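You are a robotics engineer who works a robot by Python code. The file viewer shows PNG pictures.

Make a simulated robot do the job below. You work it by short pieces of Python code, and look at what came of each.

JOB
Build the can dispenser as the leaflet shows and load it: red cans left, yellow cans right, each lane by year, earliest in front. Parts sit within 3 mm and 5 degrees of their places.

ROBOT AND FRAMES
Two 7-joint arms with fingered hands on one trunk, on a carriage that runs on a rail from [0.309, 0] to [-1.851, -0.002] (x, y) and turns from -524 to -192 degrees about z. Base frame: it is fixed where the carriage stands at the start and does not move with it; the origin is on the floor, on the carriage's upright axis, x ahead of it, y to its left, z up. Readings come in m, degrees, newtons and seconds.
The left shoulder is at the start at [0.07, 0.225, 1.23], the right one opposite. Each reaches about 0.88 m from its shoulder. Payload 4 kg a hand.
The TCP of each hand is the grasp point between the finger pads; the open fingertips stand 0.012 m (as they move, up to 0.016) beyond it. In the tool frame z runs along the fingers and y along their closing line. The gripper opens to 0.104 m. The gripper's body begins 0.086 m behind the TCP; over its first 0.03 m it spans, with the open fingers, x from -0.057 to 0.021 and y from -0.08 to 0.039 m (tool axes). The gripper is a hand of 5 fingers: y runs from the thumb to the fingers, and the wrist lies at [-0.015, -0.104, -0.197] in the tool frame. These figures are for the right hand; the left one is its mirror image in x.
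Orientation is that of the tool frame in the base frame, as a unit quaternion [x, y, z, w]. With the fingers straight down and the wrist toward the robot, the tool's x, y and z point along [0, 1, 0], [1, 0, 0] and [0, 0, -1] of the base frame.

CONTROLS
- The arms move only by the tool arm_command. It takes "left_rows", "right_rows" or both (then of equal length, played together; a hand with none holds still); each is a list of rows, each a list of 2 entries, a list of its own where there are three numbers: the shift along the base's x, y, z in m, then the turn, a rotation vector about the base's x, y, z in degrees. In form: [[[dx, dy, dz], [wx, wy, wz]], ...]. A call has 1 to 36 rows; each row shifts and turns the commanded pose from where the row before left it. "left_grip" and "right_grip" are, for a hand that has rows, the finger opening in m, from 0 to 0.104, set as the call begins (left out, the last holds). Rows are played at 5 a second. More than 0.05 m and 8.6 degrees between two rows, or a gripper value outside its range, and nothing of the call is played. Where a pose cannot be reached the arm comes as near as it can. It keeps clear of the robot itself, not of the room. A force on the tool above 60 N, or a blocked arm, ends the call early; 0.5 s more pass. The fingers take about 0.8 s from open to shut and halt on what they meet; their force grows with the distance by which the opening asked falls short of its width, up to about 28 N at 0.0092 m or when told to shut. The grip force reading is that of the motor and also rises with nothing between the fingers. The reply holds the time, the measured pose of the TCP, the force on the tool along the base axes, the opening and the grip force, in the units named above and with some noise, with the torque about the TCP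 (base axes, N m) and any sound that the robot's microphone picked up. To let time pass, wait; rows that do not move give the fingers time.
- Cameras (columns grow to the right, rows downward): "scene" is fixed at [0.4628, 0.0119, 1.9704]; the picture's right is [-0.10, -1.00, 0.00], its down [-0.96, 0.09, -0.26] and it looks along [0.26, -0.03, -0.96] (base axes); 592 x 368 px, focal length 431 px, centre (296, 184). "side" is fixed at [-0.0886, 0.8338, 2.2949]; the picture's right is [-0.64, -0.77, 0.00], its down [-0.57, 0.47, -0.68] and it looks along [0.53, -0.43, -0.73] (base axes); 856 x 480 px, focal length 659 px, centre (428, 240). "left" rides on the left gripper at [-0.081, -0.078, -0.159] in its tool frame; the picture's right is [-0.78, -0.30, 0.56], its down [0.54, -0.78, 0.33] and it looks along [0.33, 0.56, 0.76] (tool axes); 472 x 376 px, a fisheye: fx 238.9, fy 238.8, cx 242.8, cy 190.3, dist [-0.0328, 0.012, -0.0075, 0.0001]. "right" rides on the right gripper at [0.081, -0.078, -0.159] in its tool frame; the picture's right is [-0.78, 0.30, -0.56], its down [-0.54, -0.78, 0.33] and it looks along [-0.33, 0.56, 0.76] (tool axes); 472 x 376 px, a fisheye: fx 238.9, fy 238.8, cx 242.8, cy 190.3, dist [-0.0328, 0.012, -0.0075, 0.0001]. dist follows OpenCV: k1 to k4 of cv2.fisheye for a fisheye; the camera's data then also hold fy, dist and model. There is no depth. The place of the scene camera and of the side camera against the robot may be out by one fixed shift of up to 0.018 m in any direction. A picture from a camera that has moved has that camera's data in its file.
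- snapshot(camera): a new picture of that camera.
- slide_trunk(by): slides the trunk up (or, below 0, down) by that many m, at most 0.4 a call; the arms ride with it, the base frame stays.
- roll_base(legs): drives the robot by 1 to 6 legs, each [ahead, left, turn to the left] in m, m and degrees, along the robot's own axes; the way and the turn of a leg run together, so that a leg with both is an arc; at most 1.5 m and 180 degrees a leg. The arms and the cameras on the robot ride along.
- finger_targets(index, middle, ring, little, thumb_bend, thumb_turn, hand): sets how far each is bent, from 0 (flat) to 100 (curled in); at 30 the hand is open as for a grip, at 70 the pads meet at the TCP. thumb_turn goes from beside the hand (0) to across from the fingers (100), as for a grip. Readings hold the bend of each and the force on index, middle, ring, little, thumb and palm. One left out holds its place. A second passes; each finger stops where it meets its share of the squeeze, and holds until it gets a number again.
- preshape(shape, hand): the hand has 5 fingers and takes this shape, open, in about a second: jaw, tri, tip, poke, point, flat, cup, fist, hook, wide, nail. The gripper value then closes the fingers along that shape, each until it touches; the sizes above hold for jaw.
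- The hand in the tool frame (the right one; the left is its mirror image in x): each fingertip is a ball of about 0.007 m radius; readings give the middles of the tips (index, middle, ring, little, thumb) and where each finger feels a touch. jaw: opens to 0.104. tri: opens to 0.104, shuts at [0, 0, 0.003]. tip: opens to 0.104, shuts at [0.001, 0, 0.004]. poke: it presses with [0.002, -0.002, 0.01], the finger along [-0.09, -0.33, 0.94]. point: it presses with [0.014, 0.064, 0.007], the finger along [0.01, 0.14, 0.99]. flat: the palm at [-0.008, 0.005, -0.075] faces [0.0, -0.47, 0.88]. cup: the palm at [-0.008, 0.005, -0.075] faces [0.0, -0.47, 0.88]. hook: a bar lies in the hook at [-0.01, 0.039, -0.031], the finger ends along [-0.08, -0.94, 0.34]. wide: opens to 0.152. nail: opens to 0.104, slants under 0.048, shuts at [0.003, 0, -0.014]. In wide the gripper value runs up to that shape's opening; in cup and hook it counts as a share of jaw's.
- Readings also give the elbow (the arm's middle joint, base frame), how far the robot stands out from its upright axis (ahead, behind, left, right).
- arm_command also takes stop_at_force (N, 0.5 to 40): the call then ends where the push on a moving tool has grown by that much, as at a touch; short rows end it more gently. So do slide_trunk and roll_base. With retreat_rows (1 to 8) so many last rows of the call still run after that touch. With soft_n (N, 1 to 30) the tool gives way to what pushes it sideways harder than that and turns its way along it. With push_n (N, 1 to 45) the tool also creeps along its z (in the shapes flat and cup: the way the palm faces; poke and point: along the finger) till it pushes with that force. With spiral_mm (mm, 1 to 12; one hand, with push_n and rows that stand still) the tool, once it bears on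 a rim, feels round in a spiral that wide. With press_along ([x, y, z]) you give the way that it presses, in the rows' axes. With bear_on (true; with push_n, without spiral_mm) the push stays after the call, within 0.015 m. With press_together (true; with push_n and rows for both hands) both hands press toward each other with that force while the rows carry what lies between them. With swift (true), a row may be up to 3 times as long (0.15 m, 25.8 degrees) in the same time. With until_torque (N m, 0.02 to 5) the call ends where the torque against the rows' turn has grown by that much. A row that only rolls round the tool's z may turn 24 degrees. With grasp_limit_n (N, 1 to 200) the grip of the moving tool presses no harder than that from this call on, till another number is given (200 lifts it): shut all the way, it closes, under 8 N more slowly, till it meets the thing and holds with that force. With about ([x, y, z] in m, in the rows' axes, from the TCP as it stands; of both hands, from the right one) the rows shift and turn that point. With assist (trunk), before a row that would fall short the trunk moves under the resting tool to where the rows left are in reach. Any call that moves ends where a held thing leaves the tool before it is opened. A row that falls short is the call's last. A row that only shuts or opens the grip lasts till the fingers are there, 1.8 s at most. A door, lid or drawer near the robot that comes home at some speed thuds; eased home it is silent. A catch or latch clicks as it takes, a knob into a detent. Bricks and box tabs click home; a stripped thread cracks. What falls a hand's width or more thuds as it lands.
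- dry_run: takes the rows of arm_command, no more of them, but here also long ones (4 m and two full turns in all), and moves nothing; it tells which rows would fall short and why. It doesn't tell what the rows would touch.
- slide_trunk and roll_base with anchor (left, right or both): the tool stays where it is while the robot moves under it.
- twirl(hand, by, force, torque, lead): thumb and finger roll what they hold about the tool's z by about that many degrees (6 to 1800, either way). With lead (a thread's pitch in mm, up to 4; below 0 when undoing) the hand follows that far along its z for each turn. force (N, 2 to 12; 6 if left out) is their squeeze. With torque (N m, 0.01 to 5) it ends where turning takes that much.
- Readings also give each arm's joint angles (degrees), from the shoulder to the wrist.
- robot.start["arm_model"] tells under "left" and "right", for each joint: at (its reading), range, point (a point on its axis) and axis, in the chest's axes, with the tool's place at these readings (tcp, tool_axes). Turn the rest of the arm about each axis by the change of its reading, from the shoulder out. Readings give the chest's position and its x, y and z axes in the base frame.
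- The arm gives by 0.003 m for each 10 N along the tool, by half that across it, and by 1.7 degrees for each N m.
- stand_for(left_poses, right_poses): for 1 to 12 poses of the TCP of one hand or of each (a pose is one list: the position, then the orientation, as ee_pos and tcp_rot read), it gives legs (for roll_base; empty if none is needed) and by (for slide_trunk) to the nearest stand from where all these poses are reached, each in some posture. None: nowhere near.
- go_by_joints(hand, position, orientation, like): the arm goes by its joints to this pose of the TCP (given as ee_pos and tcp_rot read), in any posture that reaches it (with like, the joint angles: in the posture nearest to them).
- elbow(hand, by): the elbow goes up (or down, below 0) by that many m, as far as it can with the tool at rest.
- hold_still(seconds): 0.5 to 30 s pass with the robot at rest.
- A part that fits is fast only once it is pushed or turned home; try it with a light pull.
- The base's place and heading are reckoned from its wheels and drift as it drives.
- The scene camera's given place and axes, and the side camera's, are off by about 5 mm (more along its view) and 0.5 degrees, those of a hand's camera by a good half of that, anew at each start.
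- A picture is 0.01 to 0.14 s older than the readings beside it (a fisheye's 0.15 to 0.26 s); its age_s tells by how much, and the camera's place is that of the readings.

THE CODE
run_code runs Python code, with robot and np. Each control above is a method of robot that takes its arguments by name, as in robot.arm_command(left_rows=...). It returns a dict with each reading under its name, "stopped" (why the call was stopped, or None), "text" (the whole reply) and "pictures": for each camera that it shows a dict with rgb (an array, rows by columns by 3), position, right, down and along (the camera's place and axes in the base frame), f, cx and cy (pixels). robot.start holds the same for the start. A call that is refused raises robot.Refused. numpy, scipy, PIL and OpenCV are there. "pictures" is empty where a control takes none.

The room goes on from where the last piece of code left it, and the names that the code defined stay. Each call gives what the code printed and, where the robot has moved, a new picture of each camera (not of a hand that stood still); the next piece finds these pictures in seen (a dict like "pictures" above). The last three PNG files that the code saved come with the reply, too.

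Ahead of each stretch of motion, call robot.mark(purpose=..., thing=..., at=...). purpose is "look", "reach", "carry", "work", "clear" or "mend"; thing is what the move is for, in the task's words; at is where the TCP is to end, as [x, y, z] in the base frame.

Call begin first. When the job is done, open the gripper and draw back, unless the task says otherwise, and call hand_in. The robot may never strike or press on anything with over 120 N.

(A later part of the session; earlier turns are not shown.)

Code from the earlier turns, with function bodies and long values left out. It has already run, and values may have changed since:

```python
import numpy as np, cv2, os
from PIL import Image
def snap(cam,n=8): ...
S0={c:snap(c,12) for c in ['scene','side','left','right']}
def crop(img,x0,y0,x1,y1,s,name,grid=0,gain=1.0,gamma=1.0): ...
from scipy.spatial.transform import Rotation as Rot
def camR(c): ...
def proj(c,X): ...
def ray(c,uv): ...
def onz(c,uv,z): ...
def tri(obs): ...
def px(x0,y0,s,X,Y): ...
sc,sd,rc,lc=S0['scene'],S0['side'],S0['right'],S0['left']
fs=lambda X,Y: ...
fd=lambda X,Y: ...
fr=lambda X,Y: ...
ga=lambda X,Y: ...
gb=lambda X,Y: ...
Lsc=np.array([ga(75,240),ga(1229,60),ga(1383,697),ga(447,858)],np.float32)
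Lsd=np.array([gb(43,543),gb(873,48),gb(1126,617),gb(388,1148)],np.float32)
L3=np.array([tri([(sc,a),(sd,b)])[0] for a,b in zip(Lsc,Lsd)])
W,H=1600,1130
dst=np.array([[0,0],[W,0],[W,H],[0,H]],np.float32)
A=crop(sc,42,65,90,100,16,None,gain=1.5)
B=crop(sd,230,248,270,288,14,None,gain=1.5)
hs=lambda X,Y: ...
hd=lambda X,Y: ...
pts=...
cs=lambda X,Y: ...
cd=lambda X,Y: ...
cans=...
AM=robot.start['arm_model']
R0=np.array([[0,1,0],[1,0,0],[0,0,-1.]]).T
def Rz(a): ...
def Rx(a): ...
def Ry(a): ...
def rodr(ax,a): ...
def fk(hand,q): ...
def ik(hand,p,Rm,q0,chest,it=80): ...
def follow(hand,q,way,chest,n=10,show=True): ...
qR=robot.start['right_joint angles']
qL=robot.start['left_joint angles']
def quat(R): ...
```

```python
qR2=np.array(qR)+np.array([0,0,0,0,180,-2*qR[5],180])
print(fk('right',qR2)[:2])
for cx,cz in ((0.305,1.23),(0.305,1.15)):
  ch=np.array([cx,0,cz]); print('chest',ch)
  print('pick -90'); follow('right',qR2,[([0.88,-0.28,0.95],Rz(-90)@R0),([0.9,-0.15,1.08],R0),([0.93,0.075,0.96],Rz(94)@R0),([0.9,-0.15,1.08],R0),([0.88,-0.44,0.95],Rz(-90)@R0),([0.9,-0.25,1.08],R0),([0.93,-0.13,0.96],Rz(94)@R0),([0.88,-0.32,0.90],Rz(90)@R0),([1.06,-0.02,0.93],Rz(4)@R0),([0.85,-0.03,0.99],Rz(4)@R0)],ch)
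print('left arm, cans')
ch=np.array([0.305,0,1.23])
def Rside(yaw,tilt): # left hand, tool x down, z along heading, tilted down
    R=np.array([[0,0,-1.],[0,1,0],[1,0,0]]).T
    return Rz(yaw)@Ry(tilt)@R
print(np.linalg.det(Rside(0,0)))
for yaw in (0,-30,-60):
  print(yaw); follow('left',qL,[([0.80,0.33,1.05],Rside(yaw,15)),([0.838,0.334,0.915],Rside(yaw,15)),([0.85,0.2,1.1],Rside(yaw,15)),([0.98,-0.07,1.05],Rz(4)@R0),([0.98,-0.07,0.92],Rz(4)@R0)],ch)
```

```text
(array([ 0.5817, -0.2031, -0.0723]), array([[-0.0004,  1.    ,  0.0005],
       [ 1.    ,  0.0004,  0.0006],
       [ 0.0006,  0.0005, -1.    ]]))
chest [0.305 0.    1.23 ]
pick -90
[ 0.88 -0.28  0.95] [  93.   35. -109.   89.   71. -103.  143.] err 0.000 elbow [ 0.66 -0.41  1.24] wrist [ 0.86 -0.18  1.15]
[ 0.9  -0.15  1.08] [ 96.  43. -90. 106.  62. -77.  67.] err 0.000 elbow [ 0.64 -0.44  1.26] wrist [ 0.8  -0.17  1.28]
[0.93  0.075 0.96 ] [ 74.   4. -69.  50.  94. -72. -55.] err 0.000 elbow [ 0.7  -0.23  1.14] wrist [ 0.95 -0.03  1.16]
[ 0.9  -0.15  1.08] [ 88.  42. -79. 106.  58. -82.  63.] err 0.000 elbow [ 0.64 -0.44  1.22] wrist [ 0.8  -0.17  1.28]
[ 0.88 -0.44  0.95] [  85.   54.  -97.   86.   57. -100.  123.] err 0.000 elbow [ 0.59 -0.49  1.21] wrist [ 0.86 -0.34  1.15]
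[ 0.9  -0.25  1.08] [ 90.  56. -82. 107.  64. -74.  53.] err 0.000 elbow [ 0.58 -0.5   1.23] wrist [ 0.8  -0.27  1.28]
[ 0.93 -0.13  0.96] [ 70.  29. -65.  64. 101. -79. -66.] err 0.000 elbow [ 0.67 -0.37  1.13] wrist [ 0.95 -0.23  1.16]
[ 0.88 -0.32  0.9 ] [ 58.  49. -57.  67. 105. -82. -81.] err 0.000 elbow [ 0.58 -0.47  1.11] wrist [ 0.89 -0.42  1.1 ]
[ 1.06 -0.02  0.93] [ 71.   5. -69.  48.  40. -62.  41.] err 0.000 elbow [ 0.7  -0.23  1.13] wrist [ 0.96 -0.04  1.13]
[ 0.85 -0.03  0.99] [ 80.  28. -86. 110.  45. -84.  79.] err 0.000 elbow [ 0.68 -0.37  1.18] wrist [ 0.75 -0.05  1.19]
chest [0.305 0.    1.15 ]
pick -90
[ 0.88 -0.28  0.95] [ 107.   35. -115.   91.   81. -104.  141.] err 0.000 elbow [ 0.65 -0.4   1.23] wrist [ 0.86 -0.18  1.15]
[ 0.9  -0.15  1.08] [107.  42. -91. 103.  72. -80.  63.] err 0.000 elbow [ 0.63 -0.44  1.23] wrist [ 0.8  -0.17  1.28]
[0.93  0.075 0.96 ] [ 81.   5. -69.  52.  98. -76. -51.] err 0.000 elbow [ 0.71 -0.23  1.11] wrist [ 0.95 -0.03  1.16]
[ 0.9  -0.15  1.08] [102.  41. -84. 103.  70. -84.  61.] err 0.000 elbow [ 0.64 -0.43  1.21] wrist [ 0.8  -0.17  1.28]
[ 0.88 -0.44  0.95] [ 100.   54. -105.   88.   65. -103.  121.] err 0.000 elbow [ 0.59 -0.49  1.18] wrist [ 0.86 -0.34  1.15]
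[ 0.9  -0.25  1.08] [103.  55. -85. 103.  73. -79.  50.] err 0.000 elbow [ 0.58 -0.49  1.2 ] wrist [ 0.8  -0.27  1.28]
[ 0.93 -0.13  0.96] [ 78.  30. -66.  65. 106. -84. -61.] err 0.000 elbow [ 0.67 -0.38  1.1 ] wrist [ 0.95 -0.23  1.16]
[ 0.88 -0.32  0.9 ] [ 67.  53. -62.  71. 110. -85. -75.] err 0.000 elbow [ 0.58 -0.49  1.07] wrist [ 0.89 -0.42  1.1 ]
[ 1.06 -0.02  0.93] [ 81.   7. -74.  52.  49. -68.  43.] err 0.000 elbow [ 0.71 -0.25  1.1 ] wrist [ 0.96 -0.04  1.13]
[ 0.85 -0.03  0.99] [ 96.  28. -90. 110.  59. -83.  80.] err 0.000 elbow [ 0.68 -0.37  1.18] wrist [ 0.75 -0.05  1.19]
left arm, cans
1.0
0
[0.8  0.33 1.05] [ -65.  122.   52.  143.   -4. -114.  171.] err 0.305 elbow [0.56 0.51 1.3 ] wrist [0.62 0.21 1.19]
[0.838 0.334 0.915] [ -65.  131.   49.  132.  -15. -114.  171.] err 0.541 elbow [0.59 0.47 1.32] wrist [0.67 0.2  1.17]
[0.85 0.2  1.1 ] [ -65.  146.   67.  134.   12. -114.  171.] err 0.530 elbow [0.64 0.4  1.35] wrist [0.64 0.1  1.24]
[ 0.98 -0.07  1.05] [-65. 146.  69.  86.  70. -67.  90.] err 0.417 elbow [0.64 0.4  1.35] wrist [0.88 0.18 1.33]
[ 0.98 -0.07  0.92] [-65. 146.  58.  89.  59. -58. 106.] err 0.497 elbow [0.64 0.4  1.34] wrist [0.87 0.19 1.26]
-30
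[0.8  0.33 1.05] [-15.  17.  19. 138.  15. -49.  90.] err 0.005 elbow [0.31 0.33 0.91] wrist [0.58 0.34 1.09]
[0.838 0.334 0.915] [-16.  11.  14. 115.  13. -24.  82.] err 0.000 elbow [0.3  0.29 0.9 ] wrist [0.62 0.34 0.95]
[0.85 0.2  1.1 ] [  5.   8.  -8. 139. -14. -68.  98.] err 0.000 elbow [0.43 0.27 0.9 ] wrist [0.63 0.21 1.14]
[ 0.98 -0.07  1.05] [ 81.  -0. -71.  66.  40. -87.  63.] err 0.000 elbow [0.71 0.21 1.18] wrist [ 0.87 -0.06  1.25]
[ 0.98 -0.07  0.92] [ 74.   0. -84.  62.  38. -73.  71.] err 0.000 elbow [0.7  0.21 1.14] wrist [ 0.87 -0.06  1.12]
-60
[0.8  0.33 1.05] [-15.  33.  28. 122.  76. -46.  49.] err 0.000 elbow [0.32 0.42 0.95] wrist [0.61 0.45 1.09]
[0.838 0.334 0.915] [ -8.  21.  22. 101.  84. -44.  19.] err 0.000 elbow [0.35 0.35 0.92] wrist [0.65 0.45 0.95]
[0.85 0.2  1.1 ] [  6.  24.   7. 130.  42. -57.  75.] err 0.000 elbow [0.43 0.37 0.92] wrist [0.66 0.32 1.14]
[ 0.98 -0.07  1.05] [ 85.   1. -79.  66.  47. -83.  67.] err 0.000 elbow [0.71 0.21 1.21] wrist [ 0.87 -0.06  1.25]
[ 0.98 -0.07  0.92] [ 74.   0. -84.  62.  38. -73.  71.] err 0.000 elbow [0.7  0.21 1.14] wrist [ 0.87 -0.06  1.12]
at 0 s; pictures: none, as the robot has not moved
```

```python
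ch0=np.array(robot.start['chest position'])
tp=np.array([0.572,-0.279,1.15]); Rpick=Rz(-90)@R0
q=follow('right',qR2,[(tp,Rpick)],ch0)
robot.mark(purpose='reach',thing='first divider',at=[0.877,-0.279,1.15])
try:
    r=robot.go_by_joints(hand='right',position=tp.tolist(),orientation=quat(Rpick),like=q.tolist())
    print(r['text'])
except robot.Refused as e: print('refused',e)
```

```text
[ 0.572 -0.279  1.15 ] [ 124.   32. -120.   88.   93. -108.  134.] err 0.000 elbow [ 0.32 -0.39  1.39] wrist [ 0.56 -0.17  1.35]
clock: 6.8
left_ee_pos: [0.441, 0.2464, 1.1559]
left_tcp_rot: [0.707, 0.707, 0.0, 0.001]
left_contact_force: [-0.1, 0.1, 0.3]
left_moment: [0.01, 0.03, -0.01]
left_gripper_width: 0.1035
left_grasp_force: 0.1
left_shape: jaw
left_bend: [30.0, 30.0, 30.0, 30.0, 30.0, 97.0]
left_finger forces: [0.0, 0.0, 0.0, 0.0, 0.1, 0.0]
left_fingertips: [[-0.0063, 0.0581, 0.0022], [0.0108, 0.0592, 0.0044], [0.0282, 0.0602, -0.0003], [0.0427, 0.0568, -0.0185], [-0.0003, -0.0594, 0.002]]
left_joint angles: [-15.7, 122.2, 32.6, 133.6, 87.4, -59.4, 66.9]
left_elbow: [0.1396, 0.5071, 1.4086]
right_ee_pos: [0.5713, -0.2798, 1.1496]
right_tcp_rot: [1.0, 0.0, 0.0, -0.001]
right_contact_force: [-0.1, -0.7, 0.6]
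right_moment: [0.01, -0.01, 0.02]
right_gripper_width: 0.1039
right_grasp_force: 0.0
right_shape: jaw
right_bend: [30.0, 30.0, 30.0, 30.0, 30.0, 97.0]
right_finger forces: [0.0, 0.1, 0.1, 0.1, 0.0, 0.1]
right_fingertips: [[0.006, 0.0578, 0.0035], [-0.0105, 0.0593, 0.0044], [-0.0282, 0.0601, 0.0002], [-0.043, 0.0574, -0.0189], [0.0006, -0.0591, 0.0017]]
right_joint angles: [123.8, 32.0, -120.7, 87.8, 92.9, -107.6, 133.6]
right_elbow: [0.3203, -0.3916, 1.3867]
trunk travel left (down, up): [-0.725, 0.215]
robot x, y, heading: [0.0028, -0.0007, 0.1]
stands out: [0.609, 2.071, 0.585, 0.471]
chest position: [-0.0009, 0.0009, 1.2293]
chest axes: [[1.0, 0.0, 0.0001], [0.0, 1.0, -0.0002], [-0.0001, 0.0002, 1.0]]
at 7 s; pictures: scene, right, side
```

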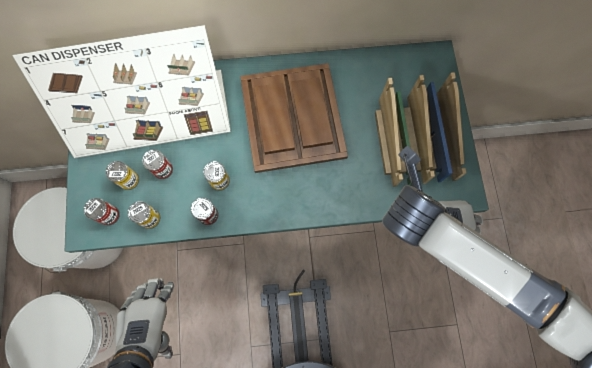

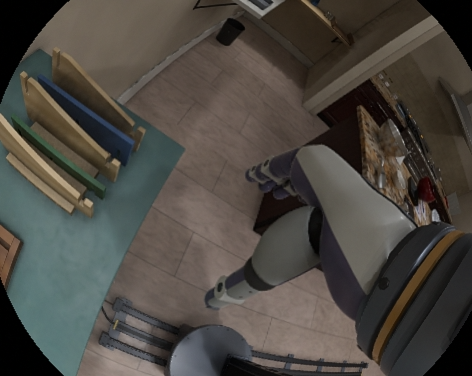

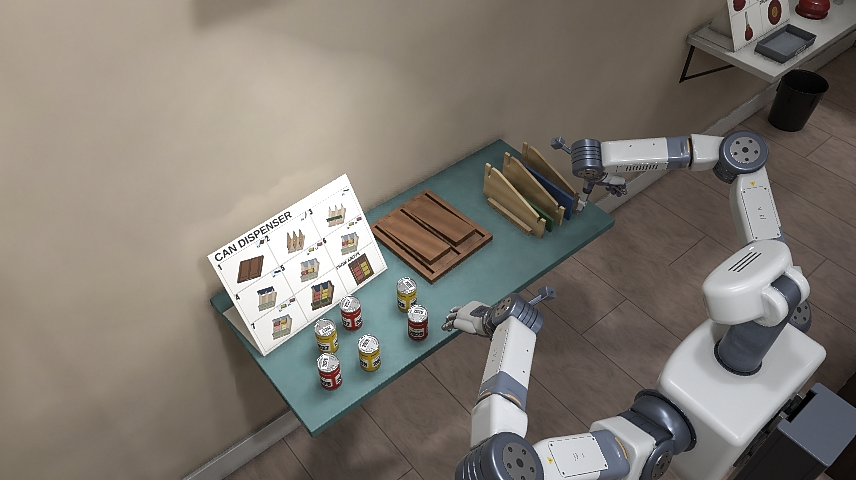

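```python
last=r
def pose(r,h): return np.array(r[h+'_ee_pos']),Rot.from_quat(r[h+'_tcp_rot']).as_matrix()
def snap(cam,n=8):
    acc=None; ps=[]; Rs=[]; tp=[]; tR=[]
    for i in range(n):
        r=robot.snapshot(camera=cam); p=r['pictures'][cam]
        a=p['rgb'].astype(np.float32); acc=a if acc is None else acc+a
        ps.append(p['position']); Rs.append(camR(p))
    p=dict(p); p['rgb']=(acc/n).clip(0,255).round().astype(np.uint8); p['avg']=acc/n
    p['position']=np.mean(ps,0); R=np.mean(Rs,0); p['right'],p['down'],p['along']=R.T; p['cam']=cam
    p['spread']=np.std(ps,0)
    return p
for k in S0: S0[k]['cam']=k
r_=robot.snapshot(camera='right'); print(r_.keys(), r_['text'])
S1={c:snap(c,8) for c in ['scene','side','right']}; print(S1['right']['spread'])
robot.mark(purpose='reach',thing='first divider',at=[0.874,-0.279,1.15])
last=robot.roll_base(legs=[[0.302,0,0]])
print(last['text'])
S2={c:snap(c,8) for c in ['scene','side','right','left']}
```

```text
dict_keys(['stopped', 'text', 'taken', 'pictures']) taken
[0. 0. 0.]
clock: 9.3
left_ee_pos: [0.749, 0.2464, 1.1563]
left_tcp_rot: [0.707, 0.707, 0.0, -0.001]
left_contact_force: [0.6, -0.8, 0.1]
left_moment: [0.01, 0.02, -0.01]
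left_gripper_width: 0.1035
left_grasp_force: 0.0
left_shape: jaw
left_bend: [30.0, 30.0, 30.0, 30.0, 30.0, 97.0]
left_finger forces: [0.0, 0.0, 0.0, 0.0, 0.0, 0.0]
left_fingertips: [[-0.0063, 0.0581, 0.0022], [0.0108, 0.0592, 0.0044], [0.0282, 0.0602, -0.0003], [0.0427, 0.0568, -0.0185], [-0.0003, -0.0594, 0.002]]
left_joint angles: [-15.7, 122.3, 32.5, 133.6, 87.4, -59.4, 66.9]
left_elbow: [0.4443, 0.5069, 1.4081]
right_ee_pos: [0.8772, -0.2797, 1.1483]
right_tcp_rot: [1.0, -0.001, -0.001, -0.001]
right_contact_force: [-0.5, 0.7, -0.7]
right_moment: [-0.02, 0.0, -0.01]
right_gripper_width: 0.1039
right_grasp_force: 0.0
right_shape: jaw
right_bend: [30.0, 30.0, 30.0, 30.0, 30.0, 97.0]
right_finger forces: [0.0, 0.0, 0.1, 0.0, 0.0, 0.0]
right_fingertips: [[0.006, 0.0578, 0.0035], [-0.0105, 0.0593, 0.0044], [-0.0282, 0.0601, 0.0002], [-0.043, 0.0574, -0.0189], [0.0006, -0.0591, 0.0017]]
right_joint angles: [123.8, 32.0, -120.7, 87.8, 92.8, -107.6, 133.5]
right_elbow: [0.6254, -0.3927, 1.3859]
trunk travel left (down, up): [-0.724, 0.216]
robot x, y, heading: [0.3077, -0.0009, -0.2]
stands out: [0.611, 2.376, 0.585, 0.471]
chest position: [0.307, -0.0001, 1.2292]
chest axes: [[1.0, -0.0036, -0.0015], [0.0036, 1.0, -0.0001], [0.0015, 0.0001, 1.0]]
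at 9 s; pictures: scene, right, left, side
```

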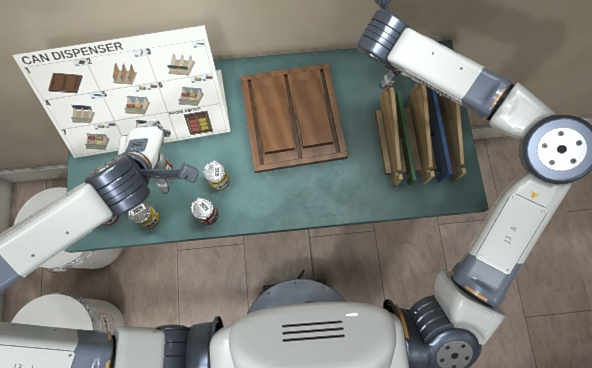

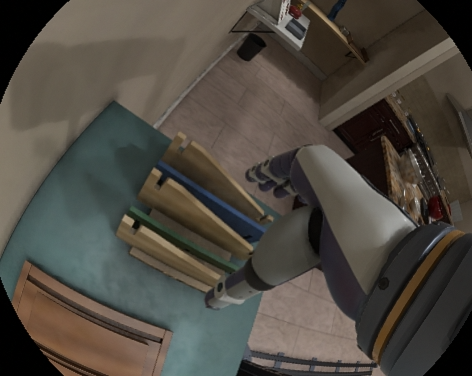

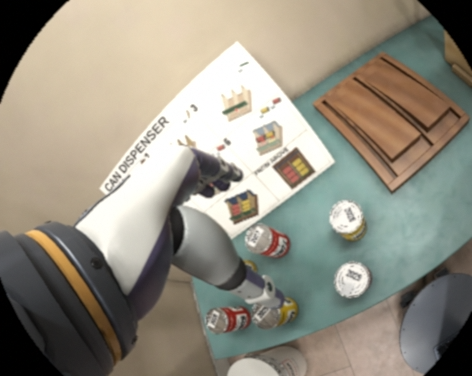

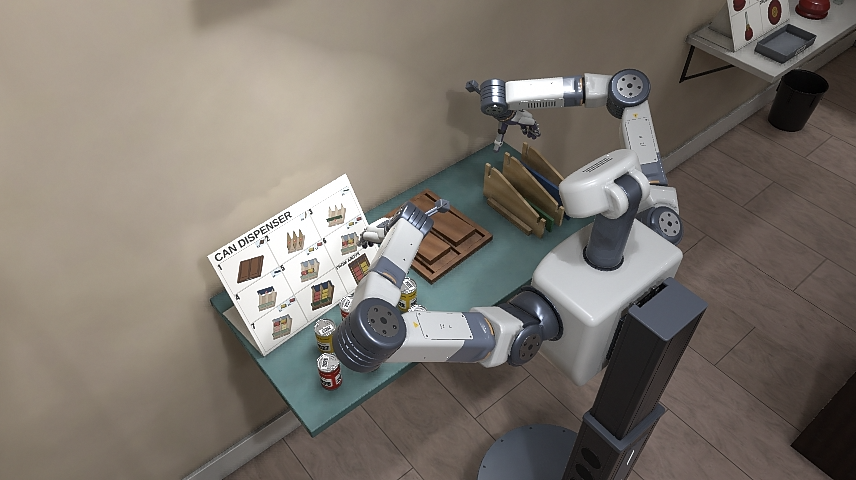

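```python
crop(S2['right'],100,120,290,310,7,'a.png',grid=10,gamma=0.65)
crop(S1['right'],0,40,160,230,7,'b.png',grid=10,gamma=0.65)
crop(S2['right'],0,250,190,376,7,'c.png',grid=10,gamma=0.65)
for S,r in ((S0,robot.start),(S2,last)):
  for h in ('right','left'):
    p,R=pose(r,h); c=S[h]
    print(h,R.T@(c['position']-p),(R.T@camR(c)).T.ravel())
```

```text
right [ 0.0813 -0.0778 -0.158 ] [-0.7767  0.2967 -0.5556 -0.5349 -0.7765  0.3331 -0.3326  0.5559  0.7618]
left [-0.0795 -0.0763 -0.1592] [-0.7782 -0.2946  0.5547  0.5327 -0.7774  0.3345  0.3327  0.5558  0.7618]
right [ 0.0822 -0.0776 -0.1595] [-0.7748  0.2988 -0.5571 -0.5374 -0.7754  0.3315 -0.333   0.5563  0.7614]
left [-0.0798 -0.0792 -0.158 ] [-0.7768 -0.2964  0.5557  0.5351 -0.776   0.334   0.3322  0.5568  0.7614]
at 9 s; pictures: a.png, b.png, c.png
```

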